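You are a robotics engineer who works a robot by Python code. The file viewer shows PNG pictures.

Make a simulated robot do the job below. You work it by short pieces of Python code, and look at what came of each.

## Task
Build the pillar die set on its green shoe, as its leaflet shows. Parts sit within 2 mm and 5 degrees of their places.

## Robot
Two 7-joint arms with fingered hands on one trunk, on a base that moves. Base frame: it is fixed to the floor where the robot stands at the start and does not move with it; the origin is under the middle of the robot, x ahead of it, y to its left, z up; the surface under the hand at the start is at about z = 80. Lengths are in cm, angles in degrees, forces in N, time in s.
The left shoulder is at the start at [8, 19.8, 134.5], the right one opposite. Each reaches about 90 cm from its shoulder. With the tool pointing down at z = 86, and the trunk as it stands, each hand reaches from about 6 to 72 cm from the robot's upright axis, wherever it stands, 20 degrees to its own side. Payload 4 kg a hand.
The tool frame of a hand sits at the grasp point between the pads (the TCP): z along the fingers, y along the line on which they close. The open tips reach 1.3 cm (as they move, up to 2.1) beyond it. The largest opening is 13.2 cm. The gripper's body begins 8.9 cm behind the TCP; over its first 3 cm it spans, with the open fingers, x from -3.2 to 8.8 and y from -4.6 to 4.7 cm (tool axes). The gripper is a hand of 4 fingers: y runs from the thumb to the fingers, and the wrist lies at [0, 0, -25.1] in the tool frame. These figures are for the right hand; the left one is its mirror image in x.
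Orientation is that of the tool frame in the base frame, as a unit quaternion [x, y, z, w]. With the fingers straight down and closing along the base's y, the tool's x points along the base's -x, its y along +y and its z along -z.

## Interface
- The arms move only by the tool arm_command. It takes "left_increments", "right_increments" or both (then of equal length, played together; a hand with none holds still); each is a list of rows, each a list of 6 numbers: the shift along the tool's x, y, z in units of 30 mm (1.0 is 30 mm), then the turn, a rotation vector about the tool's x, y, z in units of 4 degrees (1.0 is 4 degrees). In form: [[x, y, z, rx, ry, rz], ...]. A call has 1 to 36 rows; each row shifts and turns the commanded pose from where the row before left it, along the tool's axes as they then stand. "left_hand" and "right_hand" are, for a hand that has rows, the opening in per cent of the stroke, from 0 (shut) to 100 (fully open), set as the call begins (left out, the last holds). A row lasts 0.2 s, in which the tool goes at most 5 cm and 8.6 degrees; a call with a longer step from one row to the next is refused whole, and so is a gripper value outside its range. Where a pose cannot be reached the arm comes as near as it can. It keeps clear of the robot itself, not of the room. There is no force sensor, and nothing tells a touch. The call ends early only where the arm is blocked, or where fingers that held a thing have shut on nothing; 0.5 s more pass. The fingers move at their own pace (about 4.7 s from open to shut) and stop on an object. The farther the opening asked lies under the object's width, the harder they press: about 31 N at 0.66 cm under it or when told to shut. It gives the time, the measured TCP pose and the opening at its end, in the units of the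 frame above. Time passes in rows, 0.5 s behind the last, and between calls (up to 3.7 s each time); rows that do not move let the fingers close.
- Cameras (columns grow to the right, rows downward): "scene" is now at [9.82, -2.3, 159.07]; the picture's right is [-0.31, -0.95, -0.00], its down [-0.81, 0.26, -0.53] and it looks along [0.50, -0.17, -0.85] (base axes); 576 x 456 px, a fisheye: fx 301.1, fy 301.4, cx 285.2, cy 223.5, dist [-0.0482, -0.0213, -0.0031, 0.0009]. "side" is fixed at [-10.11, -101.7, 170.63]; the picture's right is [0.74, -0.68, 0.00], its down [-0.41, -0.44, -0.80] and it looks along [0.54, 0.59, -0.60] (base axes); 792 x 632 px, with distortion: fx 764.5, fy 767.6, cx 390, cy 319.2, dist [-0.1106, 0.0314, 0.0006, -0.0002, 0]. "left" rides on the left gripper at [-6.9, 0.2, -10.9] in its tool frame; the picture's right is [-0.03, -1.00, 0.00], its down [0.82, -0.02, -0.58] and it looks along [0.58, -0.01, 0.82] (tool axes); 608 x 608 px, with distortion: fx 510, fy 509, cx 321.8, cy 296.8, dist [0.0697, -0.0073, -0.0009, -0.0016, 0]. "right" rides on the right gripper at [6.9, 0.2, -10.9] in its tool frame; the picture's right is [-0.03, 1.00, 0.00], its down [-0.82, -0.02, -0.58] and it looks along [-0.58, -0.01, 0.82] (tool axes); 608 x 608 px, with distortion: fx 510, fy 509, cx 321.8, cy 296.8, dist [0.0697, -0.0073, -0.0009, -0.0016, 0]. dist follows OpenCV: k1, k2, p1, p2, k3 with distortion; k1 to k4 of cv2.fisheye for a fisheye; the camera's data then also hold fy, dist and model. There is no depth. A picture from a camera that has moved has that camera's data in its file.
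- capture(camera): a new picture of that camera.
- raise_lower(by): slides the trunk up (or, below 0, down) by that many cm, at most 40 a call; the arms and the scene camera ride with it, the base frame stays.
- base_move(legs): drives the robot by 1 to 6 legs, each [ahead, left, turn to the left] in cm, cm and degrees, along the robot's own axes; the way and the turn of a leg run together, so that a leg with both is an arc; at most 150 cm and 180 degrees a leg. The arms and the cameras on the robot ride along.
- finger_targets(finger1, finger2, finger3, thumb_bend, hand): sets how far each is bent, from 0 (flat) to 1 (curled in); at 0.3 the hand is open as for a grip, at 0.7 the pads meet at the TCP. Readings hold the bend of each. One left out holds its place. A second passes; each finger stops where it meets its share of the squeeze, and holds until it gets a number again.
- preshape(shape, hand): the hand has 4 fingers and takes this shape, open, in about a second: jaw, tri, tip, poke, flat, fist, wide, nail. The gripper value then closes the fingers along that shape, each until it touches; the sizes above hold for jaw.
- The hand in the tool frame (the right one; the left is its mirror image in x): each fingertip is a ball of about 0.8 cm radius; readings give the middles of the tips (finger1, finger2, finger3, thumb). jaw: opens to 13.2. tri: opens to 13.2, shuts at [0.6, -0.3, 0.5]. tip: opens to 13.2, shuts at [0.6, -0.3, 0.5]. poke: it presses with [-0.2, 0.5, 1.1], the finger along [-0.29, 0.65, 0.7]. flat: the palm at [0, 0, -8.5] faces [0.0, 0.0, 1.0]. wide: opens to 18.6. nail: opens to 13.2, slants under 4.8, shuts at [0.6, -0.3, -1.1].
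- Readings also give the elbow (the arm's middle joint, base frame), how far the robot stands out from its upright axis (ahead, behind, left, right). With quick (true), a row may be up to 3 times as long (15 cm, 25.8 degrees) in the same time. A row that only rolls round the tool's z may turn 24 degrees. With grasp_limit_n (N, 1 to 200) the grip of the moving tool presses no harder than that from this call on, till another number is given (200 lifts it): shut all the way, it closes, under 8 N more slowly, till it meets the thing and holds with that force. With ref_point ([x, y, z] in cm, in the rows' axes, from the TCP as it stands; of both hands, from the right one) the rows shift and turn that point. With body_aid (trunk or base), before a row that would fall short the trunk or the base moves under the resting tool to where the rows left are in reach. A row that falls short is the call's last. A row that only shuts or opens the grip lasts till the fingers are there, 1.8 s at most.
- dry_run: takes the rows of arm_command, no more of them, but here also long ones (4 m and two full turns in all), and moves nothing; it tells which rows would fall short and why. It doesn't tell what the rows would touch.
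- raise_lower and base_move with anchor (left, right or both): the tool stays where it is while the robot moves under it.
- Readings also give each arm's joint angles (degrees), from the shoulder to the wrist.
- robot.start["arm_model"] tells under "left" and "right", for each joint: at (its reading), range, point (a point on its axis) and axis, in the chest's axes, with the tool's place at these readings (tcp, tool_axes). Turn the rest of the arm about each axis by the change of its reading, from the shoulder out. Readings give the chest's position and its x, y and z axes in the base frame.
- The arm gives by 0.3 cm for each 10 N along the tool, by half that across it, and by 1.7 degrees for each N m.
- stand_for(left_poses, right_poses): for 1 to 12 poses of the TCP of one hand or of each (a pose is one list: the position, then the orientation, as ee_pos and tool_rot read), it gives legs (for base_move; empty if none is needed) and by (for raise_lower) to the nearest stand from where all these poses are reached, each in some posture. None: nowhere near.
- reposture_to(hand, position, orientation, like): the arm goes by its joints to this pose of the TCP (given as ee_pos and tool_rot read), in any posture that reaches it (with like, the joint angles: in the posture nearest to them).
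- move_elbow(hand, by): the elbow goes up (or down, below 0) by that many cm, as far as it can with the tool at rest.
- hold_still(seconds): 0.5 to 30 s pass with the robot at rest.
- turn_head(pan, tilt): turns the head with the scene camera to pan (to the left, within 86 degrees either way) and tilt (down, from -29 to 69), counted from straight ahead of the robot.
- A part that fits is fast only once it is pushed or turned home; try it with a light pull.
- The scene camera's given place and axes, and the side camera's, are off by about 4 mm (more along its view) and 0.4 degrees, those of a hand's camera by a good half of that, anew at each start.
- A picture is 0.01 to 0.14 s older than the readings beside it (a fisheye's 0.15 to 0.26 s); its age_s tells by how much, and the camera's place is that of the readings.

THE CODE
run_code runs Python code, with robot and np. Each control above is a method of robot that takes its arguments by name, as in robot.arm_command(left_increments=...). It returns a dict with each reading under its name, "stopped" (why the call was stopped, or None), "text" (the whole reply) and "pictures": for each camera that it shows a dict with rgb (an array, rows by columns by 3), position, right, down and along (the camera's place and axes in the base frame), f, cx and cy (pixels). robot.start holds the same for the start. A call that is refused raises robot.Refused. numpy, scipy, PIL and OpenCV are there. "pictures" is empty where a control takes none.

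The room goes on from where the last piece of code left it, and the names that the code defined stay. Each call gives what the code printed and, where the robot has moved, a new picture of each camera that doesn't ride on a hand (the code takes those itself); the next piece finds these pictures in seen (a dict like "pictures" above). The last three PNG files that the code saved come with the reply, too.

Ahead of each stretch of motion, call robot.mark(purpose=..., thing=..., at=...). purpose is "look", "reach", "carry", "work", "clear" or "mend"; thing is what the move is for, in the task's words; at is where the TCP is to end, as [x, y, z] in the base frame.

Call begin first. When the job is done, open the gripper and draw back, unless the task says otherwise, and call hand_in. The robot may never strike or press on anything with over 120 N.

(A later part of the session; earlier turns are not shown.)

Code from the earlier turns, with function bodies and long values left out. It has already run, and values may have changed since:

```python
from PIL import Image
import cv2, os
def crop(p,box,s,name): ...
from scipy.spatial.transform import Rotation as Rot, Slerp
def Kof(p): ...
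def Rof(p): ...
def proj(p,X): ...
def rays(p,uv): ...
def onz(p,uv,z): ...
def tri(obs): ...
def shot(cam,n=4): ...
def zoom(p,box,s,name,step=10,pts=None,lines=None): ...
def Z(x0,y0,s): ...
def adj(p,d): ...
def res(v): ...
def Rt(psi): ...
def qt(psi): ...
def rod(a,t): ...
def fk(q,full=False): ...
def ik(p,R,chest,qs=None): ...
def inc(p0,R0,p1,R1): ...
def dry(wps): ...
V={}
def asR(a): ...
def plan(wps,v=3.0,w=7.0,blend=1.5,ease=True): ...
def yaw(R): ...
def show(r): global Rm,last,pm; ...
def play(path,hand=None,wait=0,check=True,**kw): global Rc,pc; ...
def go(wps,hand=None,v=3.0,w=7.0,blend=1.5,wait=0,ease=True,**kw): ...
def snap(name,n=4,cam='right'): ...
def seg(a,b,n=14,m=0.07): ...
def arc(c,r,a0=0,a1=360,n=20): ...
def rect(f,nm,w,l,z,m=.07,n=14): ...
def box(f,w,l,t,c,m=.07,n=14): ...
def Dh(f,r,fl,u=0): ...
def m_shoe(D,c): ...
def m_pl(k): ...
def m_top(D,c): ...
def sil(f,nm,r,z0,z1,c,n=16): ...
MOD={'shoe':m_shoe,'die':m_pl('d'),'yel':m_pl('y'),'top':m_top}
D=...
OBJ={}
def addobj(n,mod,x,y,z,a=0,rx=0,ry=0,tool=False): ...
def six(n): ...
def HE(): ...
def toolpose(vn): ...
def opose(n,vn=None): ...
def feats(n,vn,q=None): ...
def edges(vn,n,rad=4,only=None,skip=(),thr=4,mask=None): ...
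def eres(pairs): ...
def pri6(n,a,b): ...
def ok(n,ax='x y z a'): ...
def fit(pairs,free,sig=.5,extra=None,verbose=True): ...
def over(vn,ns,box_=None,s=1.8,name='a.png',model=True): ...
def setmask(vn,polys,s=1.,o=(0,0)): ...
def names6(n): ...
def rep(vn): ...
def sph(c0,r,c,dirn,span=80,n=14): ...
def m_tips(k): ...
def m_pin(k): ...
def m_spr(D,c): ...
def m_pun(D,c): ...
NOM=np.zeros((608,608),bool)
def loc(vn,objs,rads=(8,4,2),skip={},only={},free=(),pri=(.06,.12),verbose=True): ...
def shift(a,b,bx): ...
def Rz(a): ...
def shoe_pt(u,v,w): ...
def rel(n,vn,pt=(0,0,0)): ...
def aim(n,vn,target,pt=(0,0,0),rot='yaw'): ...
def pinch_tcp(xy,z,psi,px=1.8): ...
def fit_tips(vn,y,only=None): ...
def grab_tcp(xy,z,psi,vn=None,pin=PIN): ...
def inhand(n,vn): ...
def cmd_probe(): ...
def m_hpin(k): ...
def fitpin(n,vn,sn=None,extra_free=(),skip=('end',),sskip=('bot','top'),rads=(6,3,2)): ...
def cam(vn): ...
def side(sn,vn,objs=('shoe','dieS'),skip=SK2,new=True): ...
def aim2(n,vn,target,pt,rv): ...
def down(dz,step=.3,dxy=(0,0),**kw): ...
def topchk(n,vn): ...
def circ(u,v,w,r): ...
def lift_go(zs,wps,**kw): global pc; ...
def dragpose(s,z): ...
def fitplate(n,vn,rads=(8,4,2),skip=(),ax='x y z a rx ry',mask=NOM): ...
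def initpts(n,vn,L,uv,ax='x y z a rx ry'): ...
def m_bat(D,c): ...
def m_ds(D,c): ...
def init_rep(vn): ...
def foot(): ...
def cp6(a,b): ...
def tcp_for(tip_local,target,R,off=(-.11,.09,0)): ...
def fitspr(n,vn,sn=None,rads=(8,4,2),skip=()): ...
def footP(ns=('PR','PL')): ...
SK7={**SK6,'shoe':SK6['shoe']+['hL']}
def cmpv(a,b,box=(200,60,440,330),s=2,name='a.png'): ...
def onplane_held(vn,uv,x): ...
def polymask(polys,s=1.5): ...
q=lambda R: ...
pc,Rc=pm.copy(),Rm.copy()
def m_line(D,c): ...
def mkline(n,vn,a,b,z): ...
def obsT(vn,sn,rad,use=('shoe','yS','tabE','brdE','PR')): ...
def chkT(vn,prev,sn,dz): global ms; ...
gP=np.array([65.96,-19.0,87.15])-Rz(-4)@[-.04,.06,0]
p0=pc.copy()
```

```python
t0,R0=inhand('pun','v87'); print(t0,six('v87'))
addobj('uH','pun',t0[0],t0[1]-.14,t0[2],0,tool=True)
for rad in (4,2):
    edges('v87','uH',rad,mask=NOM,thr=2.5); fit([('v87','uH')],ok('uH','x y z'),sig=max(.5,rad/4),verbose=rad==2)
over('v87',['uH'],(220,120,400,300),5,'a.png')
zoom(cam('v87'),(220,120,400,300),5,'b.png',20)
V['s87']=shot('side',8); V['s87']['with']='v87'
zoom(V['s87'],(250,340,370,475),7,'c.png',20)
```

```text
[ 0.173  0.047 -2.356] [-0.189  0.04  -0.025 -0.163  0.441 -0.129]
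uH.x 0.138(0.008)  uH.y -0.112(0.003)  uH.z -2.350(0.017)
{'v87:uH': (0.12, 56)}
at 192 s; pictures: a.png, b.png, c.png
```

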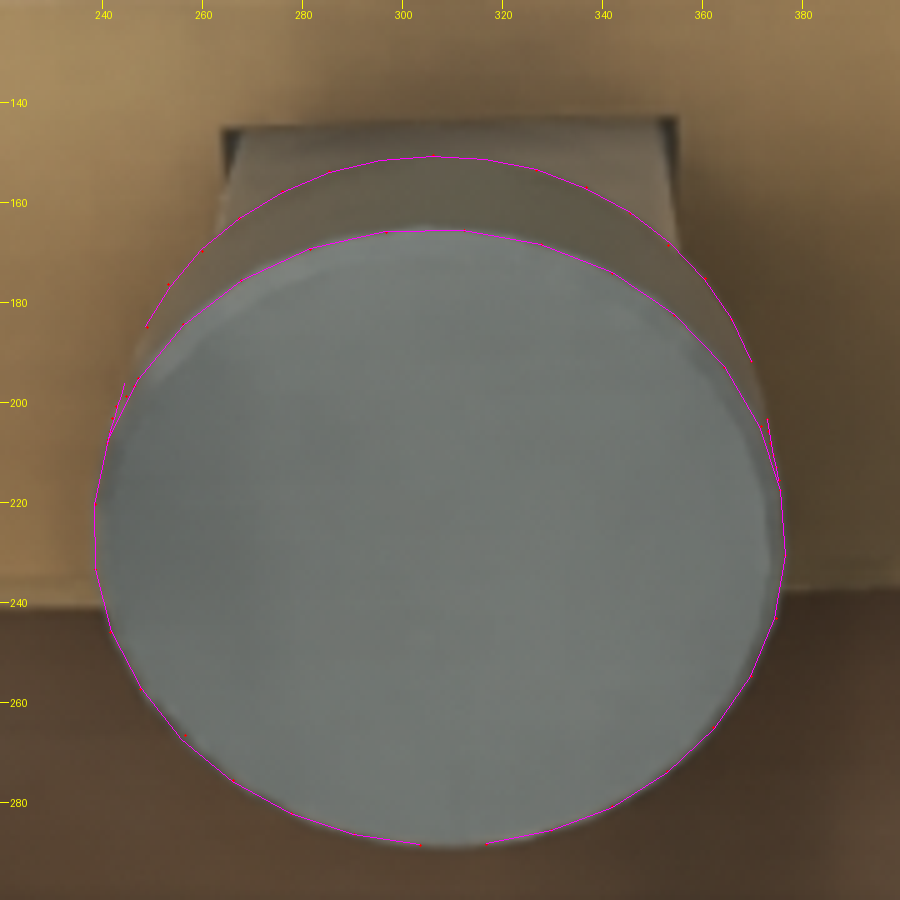

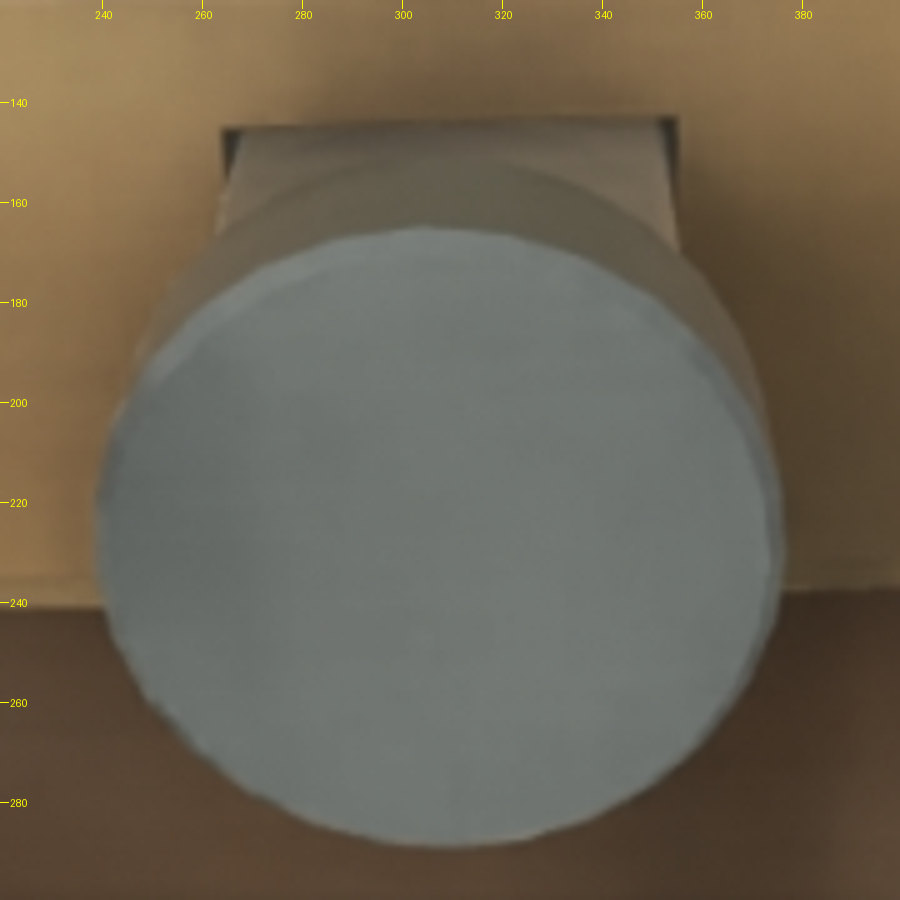

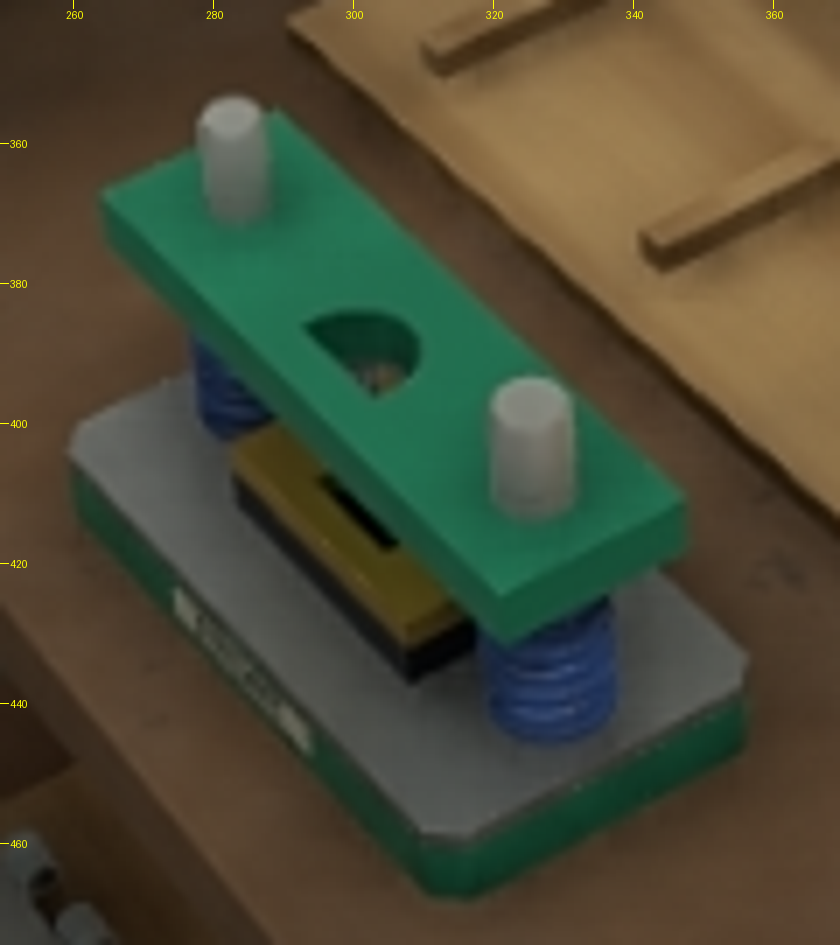

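```python
p0=pc.copy(); dd=Rz(-4)@[.15,-.16,0]
R1=Rot.from_rotvec(np.radians([.1,-.25,0])).as_matrix()@Rc
r=play([(p0+dd*min(1,z/1.5)+[0,0,-z],R1) for z in (.6,1.4,2.1,2.5,2.6)],hand=32)
snap('v88'); init_rep('v88')
D['uH.x']-=.17; D['uH.y']+=.17; D['uH.z']+=2.6
for rad in (8,4,2):
    edges('v88','uH',rad,mask=NOM,thr=2.5,skip=['bot'] if rad>4 else []); fit([('v88','uH')],ok('uH','x y z'),sig=max(.5,rad/4),verbose=rad==2)
over('v88',['uH'],(180,140,440,380),3.5,'a.png')
```

```text
t 193.4 stopped None cmd [ 66.134 -19.233  87.45 ] -4.0 meas [ 66.13 -19.2   87.14] d [-0.004  0.033 -0.31 ] drot [ 0.363  0.349 -0.127] gap 4.14 bend [0.58, 0.58, 0.58, 0.57]
   tips [[1.84, 2.83, 0.58], [-1.82, 2.77, 0.49], [-1.8, -2.87, 0.49], [1.78, -2.93, 0.5]] q [-0.5, 46.1, 3.8, 42.0, 143.8, 112.1, 58.0] chest [0.41, -0.07, 134.89]
v88 cam in cmd tool [  6.841   0.245 -10.749] in meas tool [  6.906   0.263 -11.012] rot [-0.245  0.381  0.118]
uH.x -0.052(0.007)  uH.y 0.037(0.003)  uH.z 0.322(0.013)
{'v88:uH': (0.17, 55)}
at 193 s; pictures: scene, side, v88.png, a.png
```

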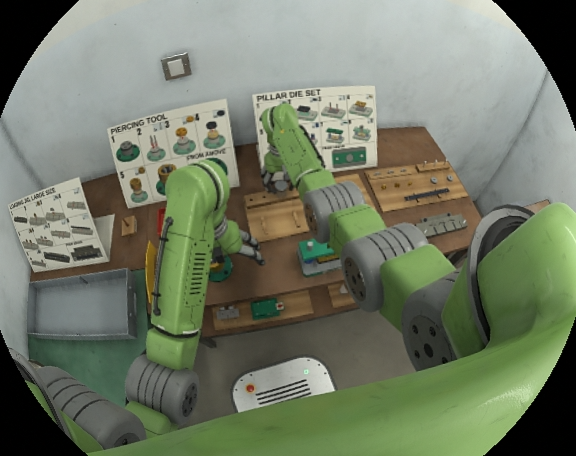

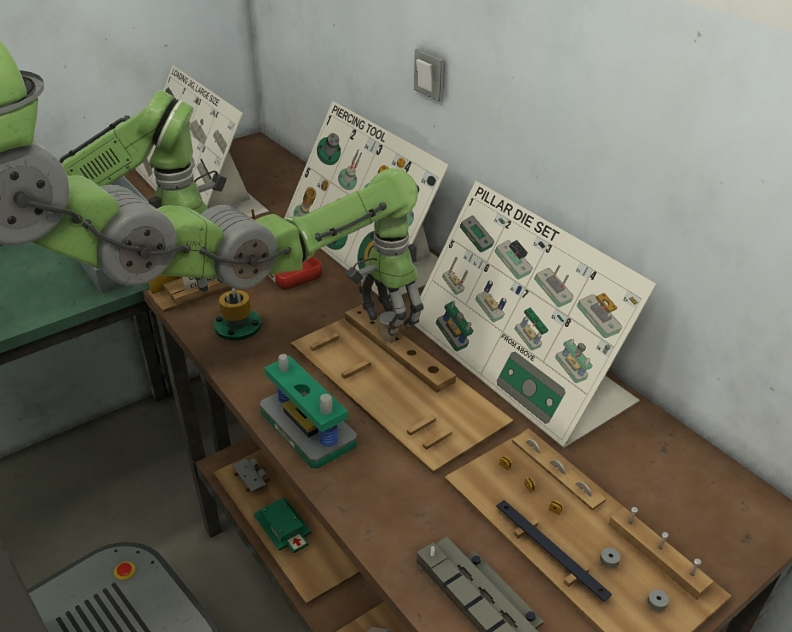

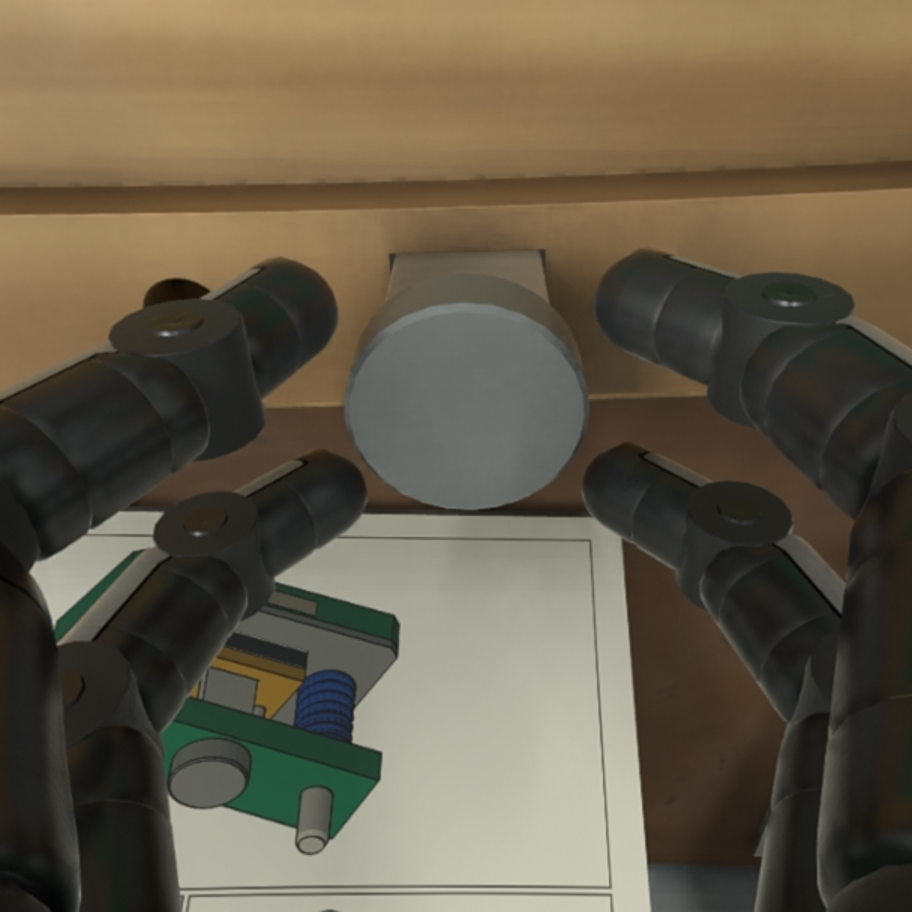

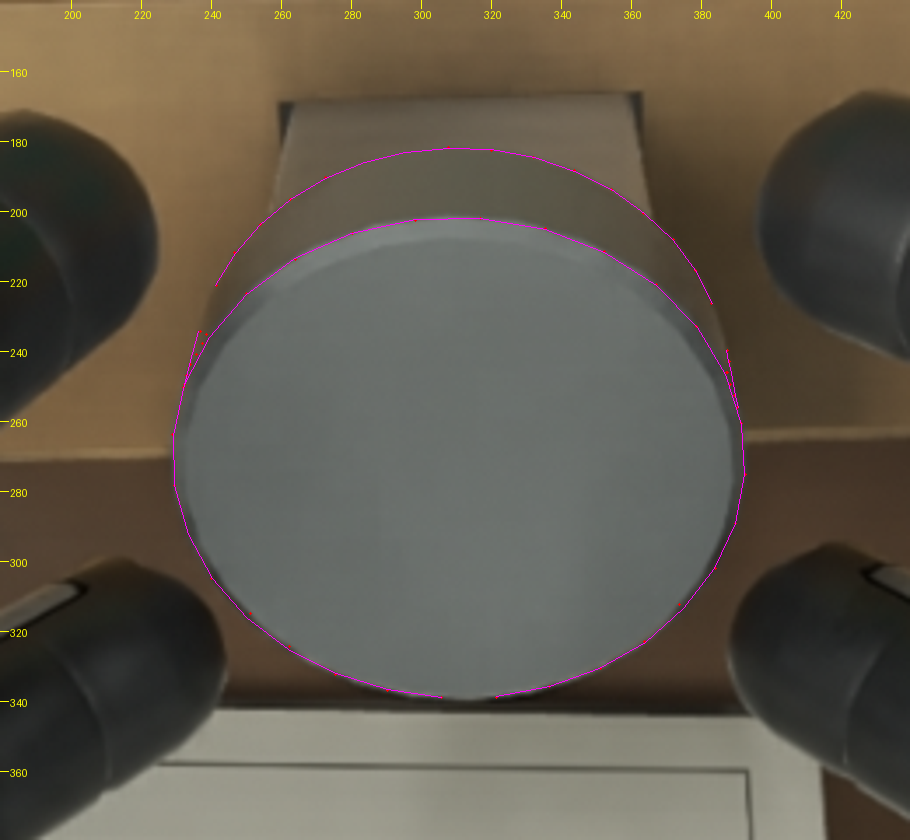

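```python
r=play([],hand=0,wait=1,grasp_limit_n=20)
snap('v89'); init_rep('v89')
for rad in (6,3,2):
    edges('v89','uH',rad,mask=NOM,thr=2.5,skip=['sA','sB']); fit([('v89','uH')],ok('uH','x y z'),sig=max(.5,rad/4),verbose=rad==2)
cmpv('v88','v89',(180,140,440,380),1.8)
```

```text
t 195.7 stopped None cmd [ 66.134 -19.233  87.45 ] -4.0 meas [ 66.09 -19.16  87.23] d [-0.044  0.073 -0.22 ] drot [ 0.362  0.349 -0.012] gap 2.17 bend [0.64, 0.68, 0.67, 0.63]
   tips [[1.74, 1.9, 0.54], [-1.76, 1.2, 0.29], [-1.77, -1.29, 0.4], [1.88, -1.92, 0.54]] q [-0.4, 45.5, 4.2, 42.6, 143.5, 112.6, 57.6] chest [0.52, -0.01, 134.98]
v89 cam in cmd tool [  6.975   0.155 -10.779] in meas tool [  6.996   0.149 -10.953] rot [-0.203  0.217  0.033]
uH.x -0.188(0.009)  uH.y 0.044(0.004)  uH.z 0.395(0.017)
{'v89:uH': (0.33, 37)}
at 196 s; pictures: scene, side, v89.png, a.png
```

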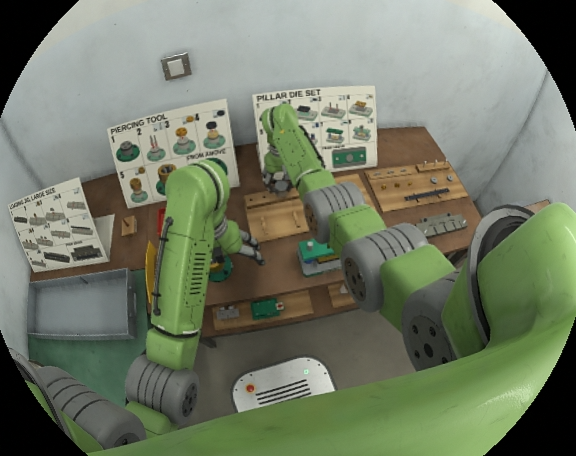

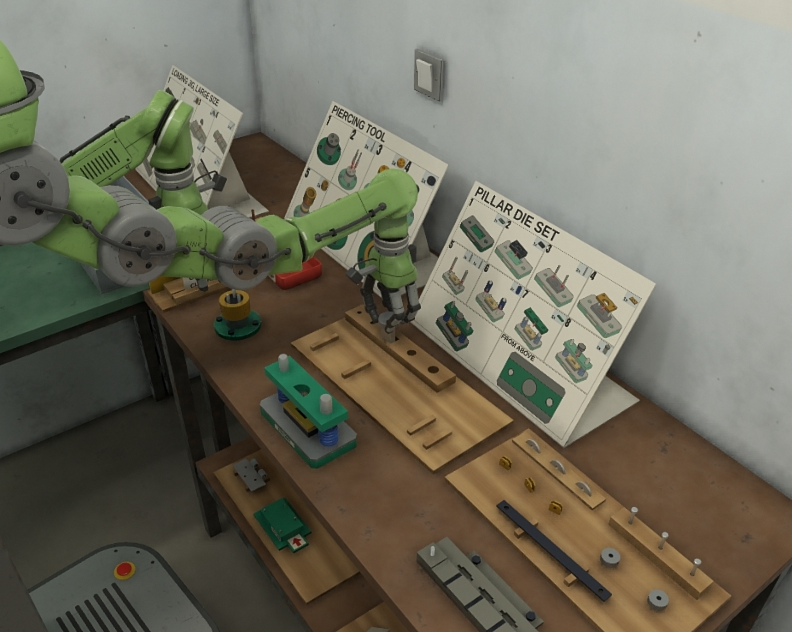

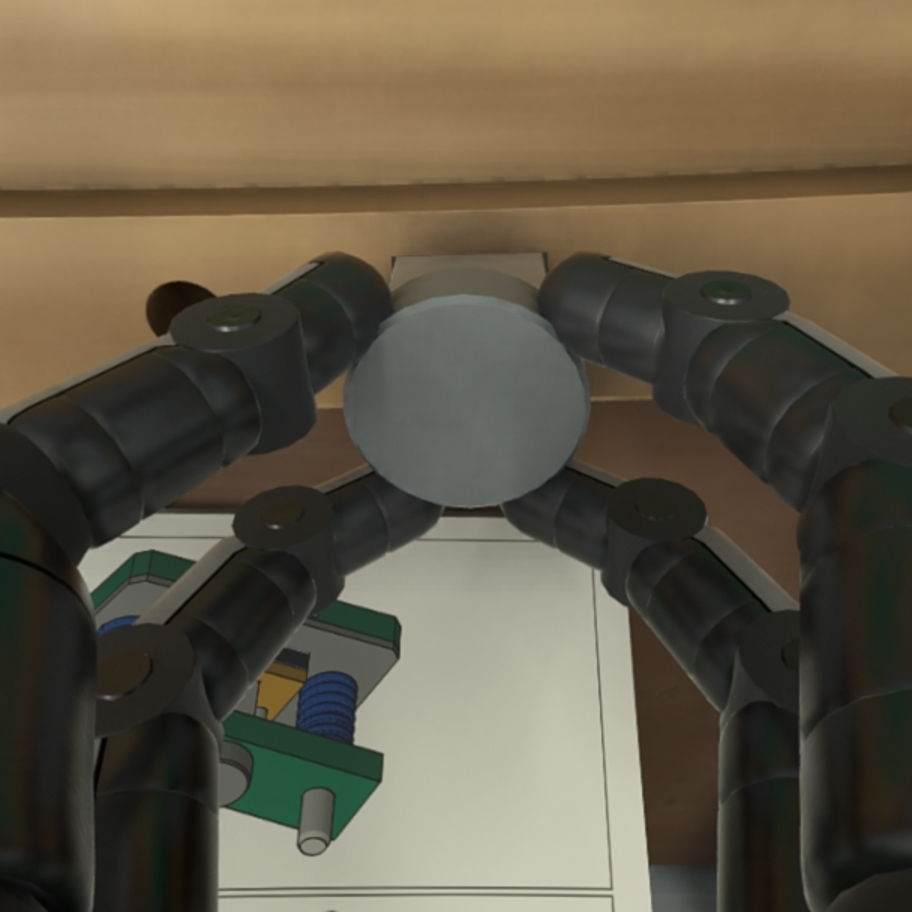

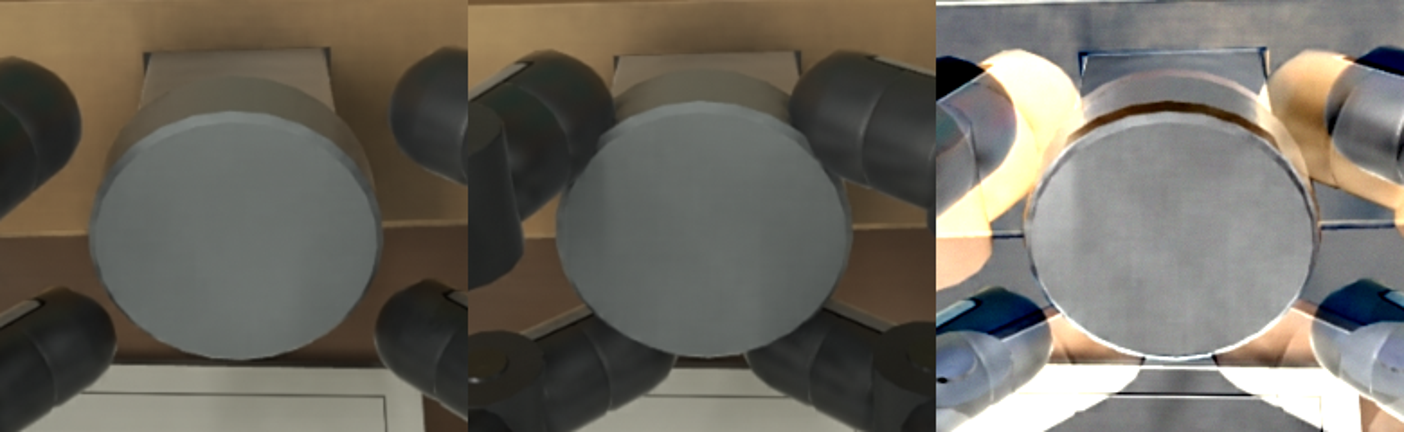

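```python
tP=shoe_pt(0,0,7.55)
robot.mark(purpose='carry',thing='punch',at=[float(x) for x in tP])
p0=pc.copy()
r=play([(p0+[0.02*z,0,z],Rc) for z in (.2,.5,.8,1.0)])
snap('v90'); init_rep('v90')
for rad in (6,3,2):
    edges('v90','uH',rad,mask=NOM,thr=2.5,skip=['sA','sB']); fit([('v90','uH')],ok('uH','x y z rx ry'),sig=max(.5,rad/4),verbose=rad==2)
cmpv('v89','v90',(180,100,440,380),1.8)
V['s90']=shot('side',8); V['s90']['with']='v90'
cmpv('s87','s90',(280,290,520,480),2,'b.png')
```

```text
t 197.0 stopped None cmd [ 66.154 -19.233  88.45 ] -4.0 meas [ 66.09 -19.18  88.34] d [-0.064  0.053 -0.11 ] drot [ 0.359  0.234 -0.127] gap 2.13 bend [0.64, 0.68, 0.68, 0.63]
   tips [[1.74, 1.9, 0.54], [-1.77, 1.28, 0.36], [-1.79, -1.32, 0.31], [1.88, -1.92, 0.54]] q [-0.5, 44.5, 5.9, 43.9, 142.0, 115.5, 56.2] chest [0.52, -0.01, 134.99]
v90 cam in cmd tool [  7.018   0.213 -10.969] in meas tool [  7.      0.215 -11.047] rot [-0.235  0.296  0.097]
uH.x -0.172(0.010)  uH.y 0.069(0.005)  uH.z 0.362(0.021)  uH.rx -0.173(0.515)  uH.ry -1.289(0.281)
{'v90:uH': (0.23, 37)}
at 197 s; pictures: scene, side, v90.png, a.png, b.png
```

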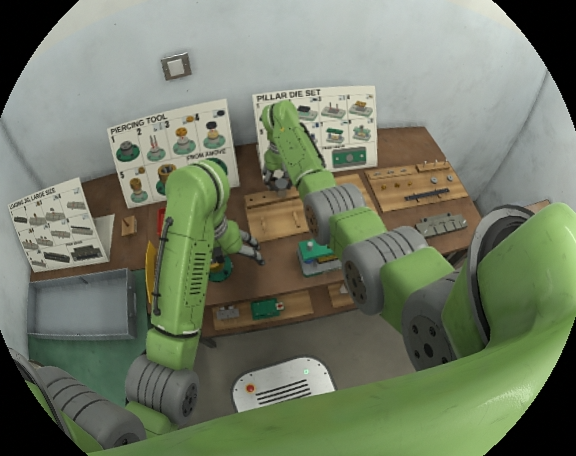

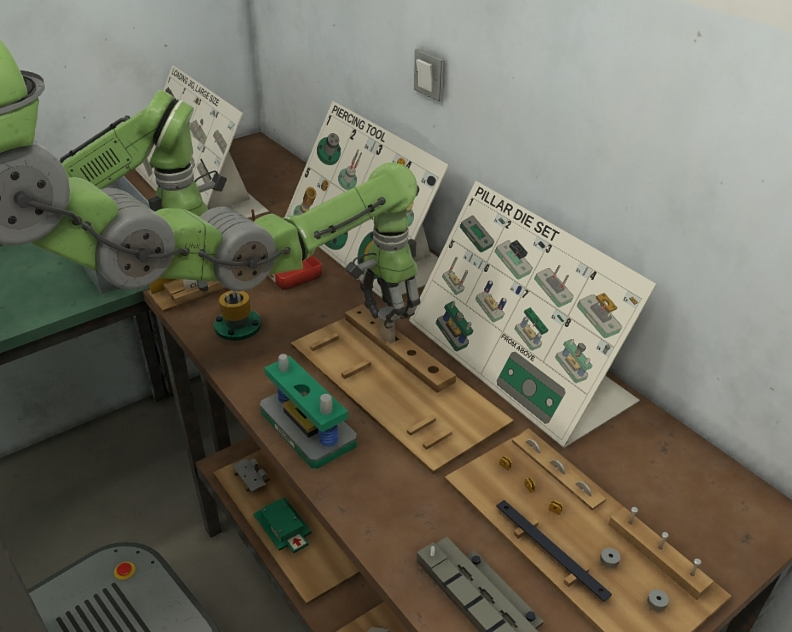

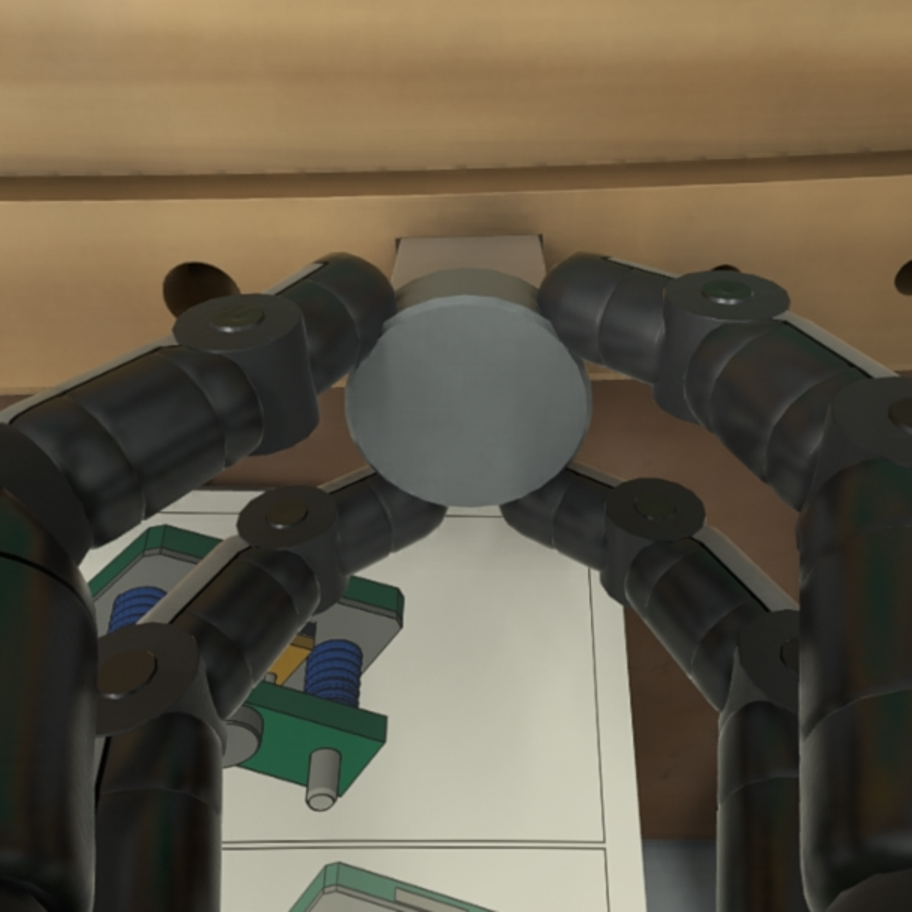

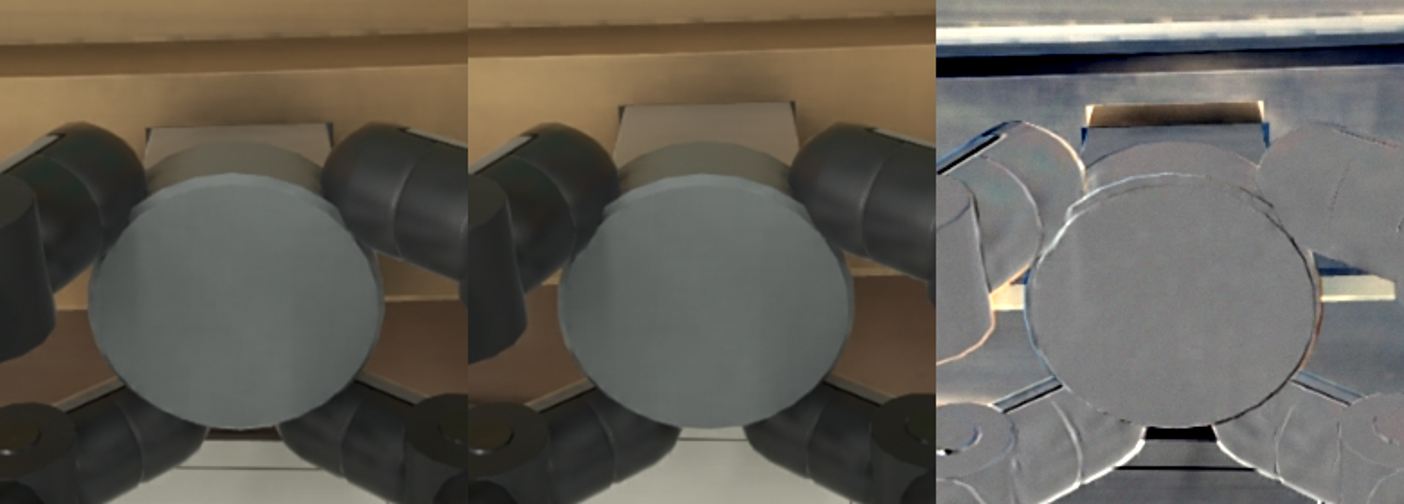

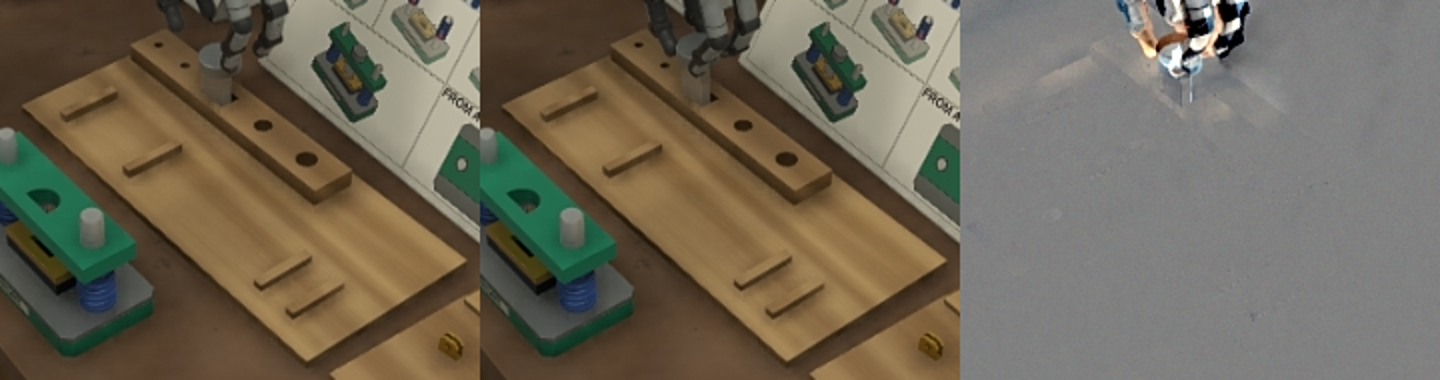

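```python
RP_=Rz(-4.45)@Rot.from_rotvec(np.radians([0,1.3,0])).as_matrix()@Rt(0)
pre=shoe_pt(3.6,-.07,0); pre[2]=96.1
mid=shoe_pt(11,.3,0); mid[2]=96.3
r=lift_go([.3,.7,1.2],[(pc+[-.3,0,4],Rc),(mid,RP_),(pre,RP_)],blend=1.5)
snap('v91'); init_rep('v91')
addobj('tS','top',*shoe_pt(.05,.08,6.6),-4.45)
V['s91']=shot('side',8); V['s91']['with']='v91'
over('v91',['shoe','tS','uH'],None,1.5,'a.png')
over('s91',['tS','uH'],(255,310,375,440),7,'b.png')
```

```text
t 200.8 stopped None cmd [ 45.218 -25.637  96.1  ] -4.45 meas [ 45.17 -25.51  96.04] d [-0.048  0.127 -0.06 ] drot [-0.155  0.312 -0.134] gap 2.1 bend [0.64, 0.68, 0.68, 0.63]
   tips [[1.79, 1.79, 0.46], [-1.81, 1.23, 0.46], [-1.81, -1.27, 0.36], [1.88, -1.92, 0.54]] q [8.7, -20.2, 68.5, 68.5, 104.7, 164.8, 10.8] chest [0.25, -0.04, 134.92]
v91 cam in cmd tool [  6.969   0.267 -10.955] in meas tool [  6.971   0.093 -10.98 ] rot [0.329 0.282 0.161]
at 201 s; pictures: scene, side, v91.png, a.png, b.png
```

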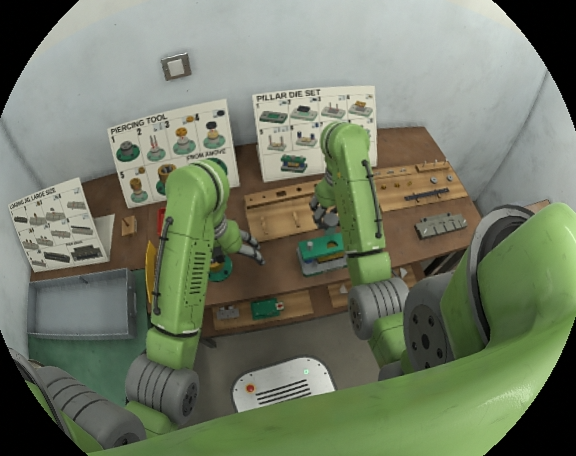

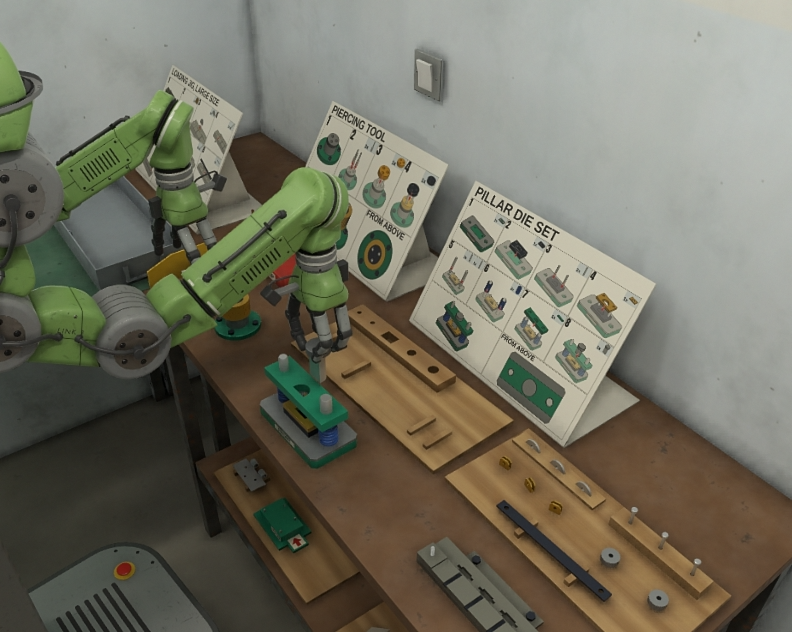

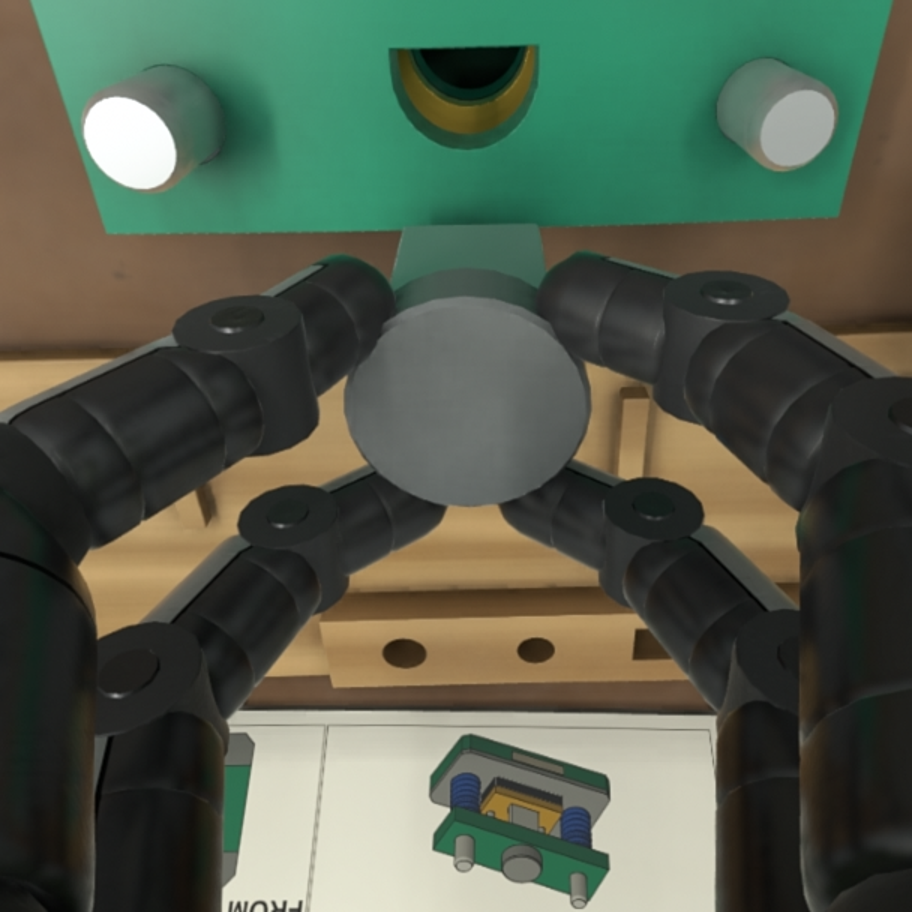

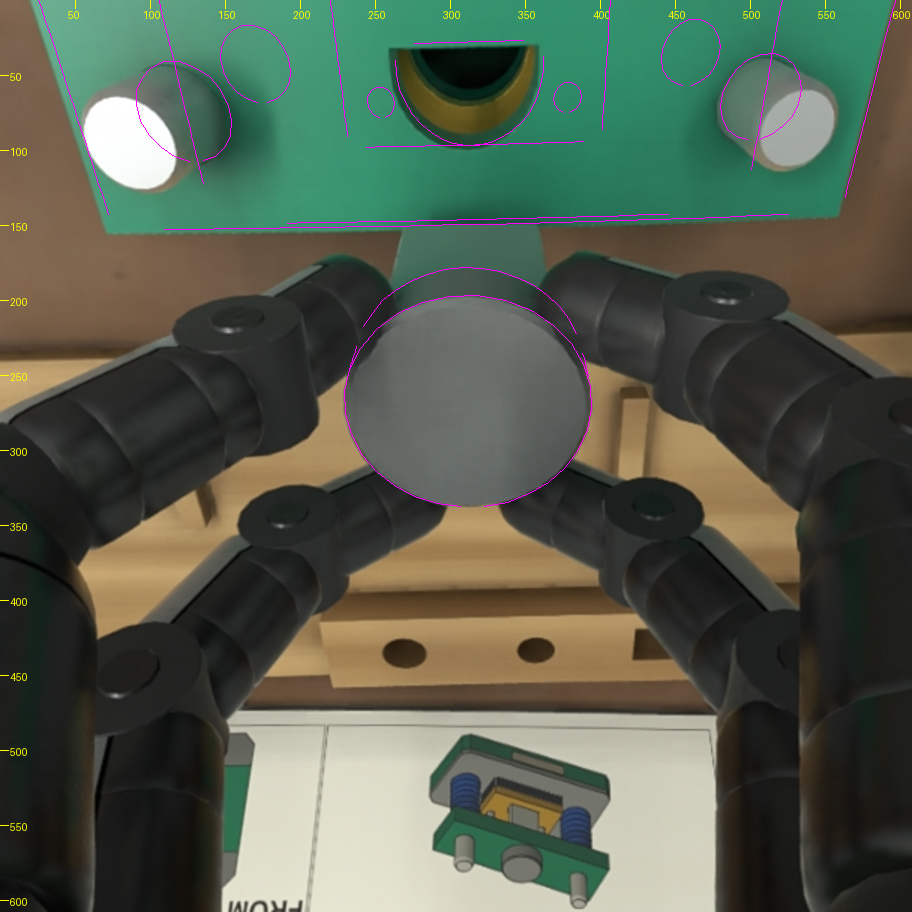

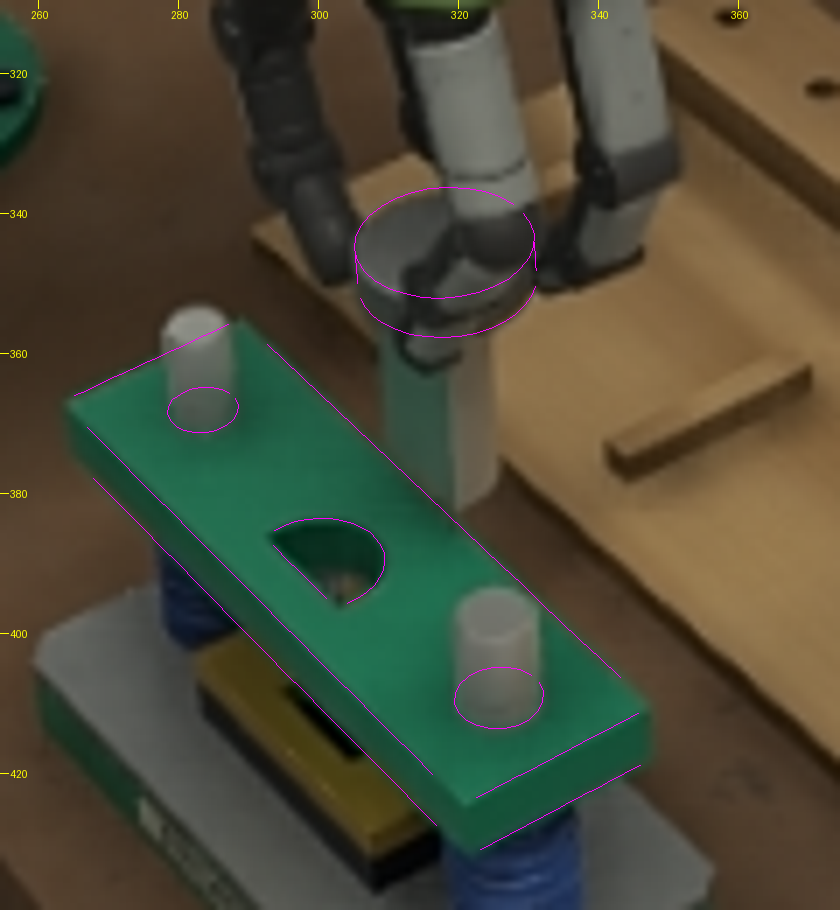

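```python
D.update(uf=-1.2,uw=1.5,uL=6.3,uc=-.8)
def m_pun2(D,c):
    f=m_pun(D,c); uf,w,L=D['uf'],D['uw'],D['uL']; uc=uf+.4
    f['eb']=seg([uf,-w,-L],[uf,w,-L],14,.1)
    f['eR']=seg([uf,-w,-L],[uf,-w,-L+2.6],12,.08); f['eL']=seg([uf,w,-L],[uf,w,-L+2.6],12,.08)
    a=np.arctan2(c[1],c[0]-uc)+np.pi/2
    if abs(a)<np.pi/2:
        x,y=uc+w*np.cos(a),w*np.sin(a); f['es']=seg([x,y,-L],[x,y,-L+3.6],14,.08); f['ab']=arc([uc,0,-L],w,-88,np.degrees(a)-8,8)
    return f
MOD['pun2']=m_pun2; OBJ['uH']=('pun2',True)
MFU=cv2.dilate(polymask([[(0,415),(170,335),(200,300),(270,290),(330,250),(365,258),(393,285),(396,320),(345,378),(345,470),(375,462),(450,500),(497,500),(568,458),(590,470),(590,362),(537,318),(540,282),(570,252),(605,250),(680,275),(760,270),(912,375),(912,912),(0,912)]]),np.ones((5,5),np.uint8))>0
MFU[190:345,262:360]=False; MFU[245:305,225:400]=False
V['v91']['mask']=MFU
skT=['hR','hL','bN','bR','bL','bF']
side('s91','v91',('shoe',),SK7,new=False); 
D['s91.u'],D['s91.v']=-.085,-.06
mS=np.zeros((632,792),bool); mS[352:372,277:290]=True
edges('s91','tS',1.5,mask=mS,skip=['hR','hL'],thr=3); fit([('s91','tS')],ok('tS','x y a'),sig=.25)
print(rel('tS',None))
m=MFU.copy(); m[140:200,255:370]=True
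for rad in (7,3,2):
    edges('v91','tS',rad,mask=m,skip=skT,thr=3); fit([('v91','tS')],pri6('v91',.2,.15),sig=max(.5,rad/4),verbose=rad==2)
mS2=np.zeros((632,792),bool); mS2[330:364,311:324]=True; mS2[330:353,316:345]=True; mS2[330:352,296:307]=True
for rad in (5,3,2):
    edges('v91','uH',rad,thr=2,skip=['sA','sB','es','ab']); edges('s91','uH',1.5,mask=mS2,thr=2,skip=['sA','sB'])
    fit([('v91','uH'),('s91','uH')],ok('uH','x y z a rx ry')+(['uL','uw'] if rad<5 else []),sig=max(.4,rad/5),verbose=rad==2)
print(rel('uH','v91',(0,0,-D['uL'])))
over('v91',['tS','uH'],(200,10,420,350),3,'a.png')
over('s91',['tS','uH'],(285,325,345,405),11,'b.png')
```

```text
s91.u 0.088(0.064)  s91.v 0.140(0.051)
{'s91:shoe': (0.08, 61)}
tS.x 41.700(0.006)  tS.y -25.282(0.008)  tS.a -4.676(0.082)
{'s91:tS': (0.09, 139)}
(array([0.066, 0.011, 6.6  ]), array([ 0.   ,  0.   , -0.225]))
v91.0 -0.293(0.017)  v91.1 0.090(0.013)  v91.2 -0.040(0.009)  v91.3 -0.123(0.076)  v91.4 0.098(0.129)  v91.5 -0.265(0.052)
{'v91:tS': (0.18, 80)}
uH.x -0.130(0.009)  uH.y 0.078(0.005)  uH.z 0.262(0.015)  uH.a -1.989(0.386)  uH.rx -0.580(0.095)  uH.ry -2.762(0.151)  uL 6.615(0.050)  uw 1.482(0.005)
{'v91:uH': (0.25, 66), 's91:uH': (0.46, 69)}
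(array([ 3.335, -0.007,  7.18 ]), array([-0.69 , -1.386, -2.244]))
at 201 s; pictures: a.png, b.png
```

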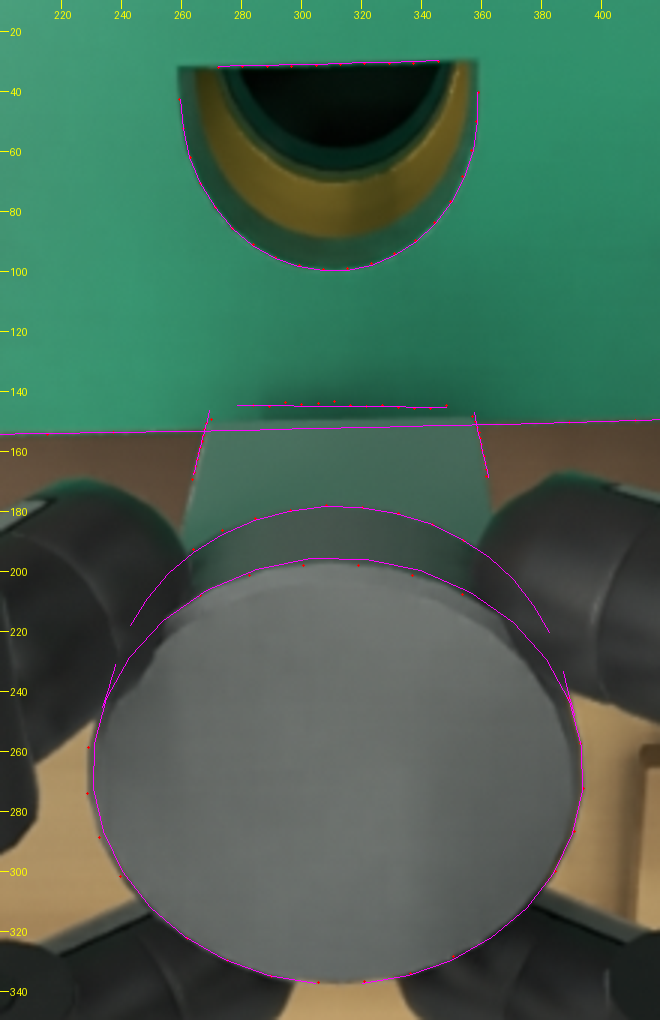

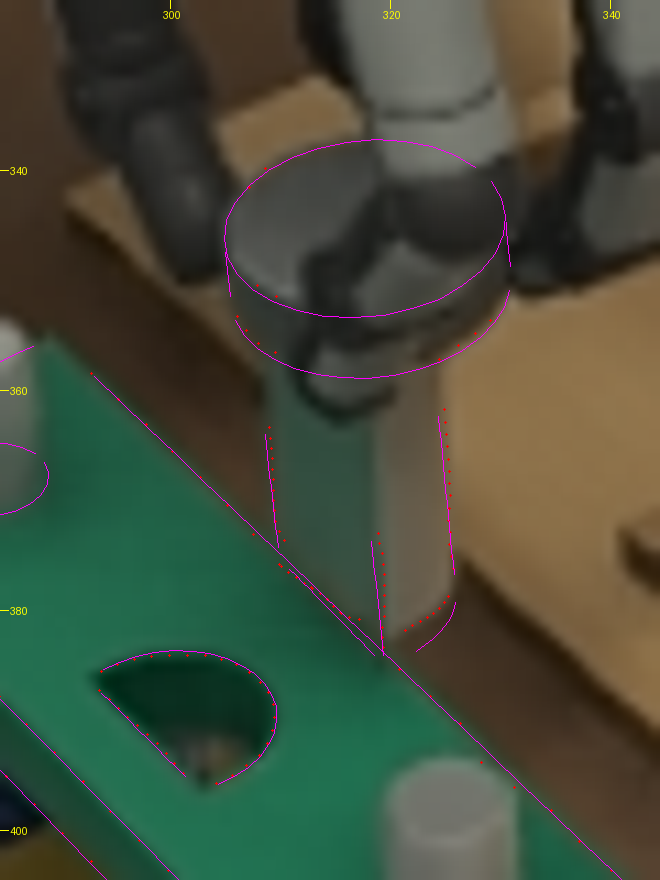

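```python
def enh(vn,box,s,name,lo=20,hi=150):
    x0,y0,x1,y1=box; a=V[vn]['rgb'][y0:y1,x0:x1].astype(float); a=np.clip((a-lo)/(hi-lo),0,1)*255
    Image.fromarray(a.astype(np.uint8)).resize(((x1-x0)*s,(y1-y0)*s),Image.BICUBIC).save(name)
V['v91']['rgb']=shot('right',12)['rgb']; V['s91']['rgb']=shot('side',24)['rgb']
enh('v91',(250,135,380,210),9,'a.png'); enh('s91',(298,350,336,392),20,'b.png'); enh('v90',(250,135,380,210),9,'c.png',40,170)
```

```text
at 201 s; pictures: a.png, b.png, c.png
```

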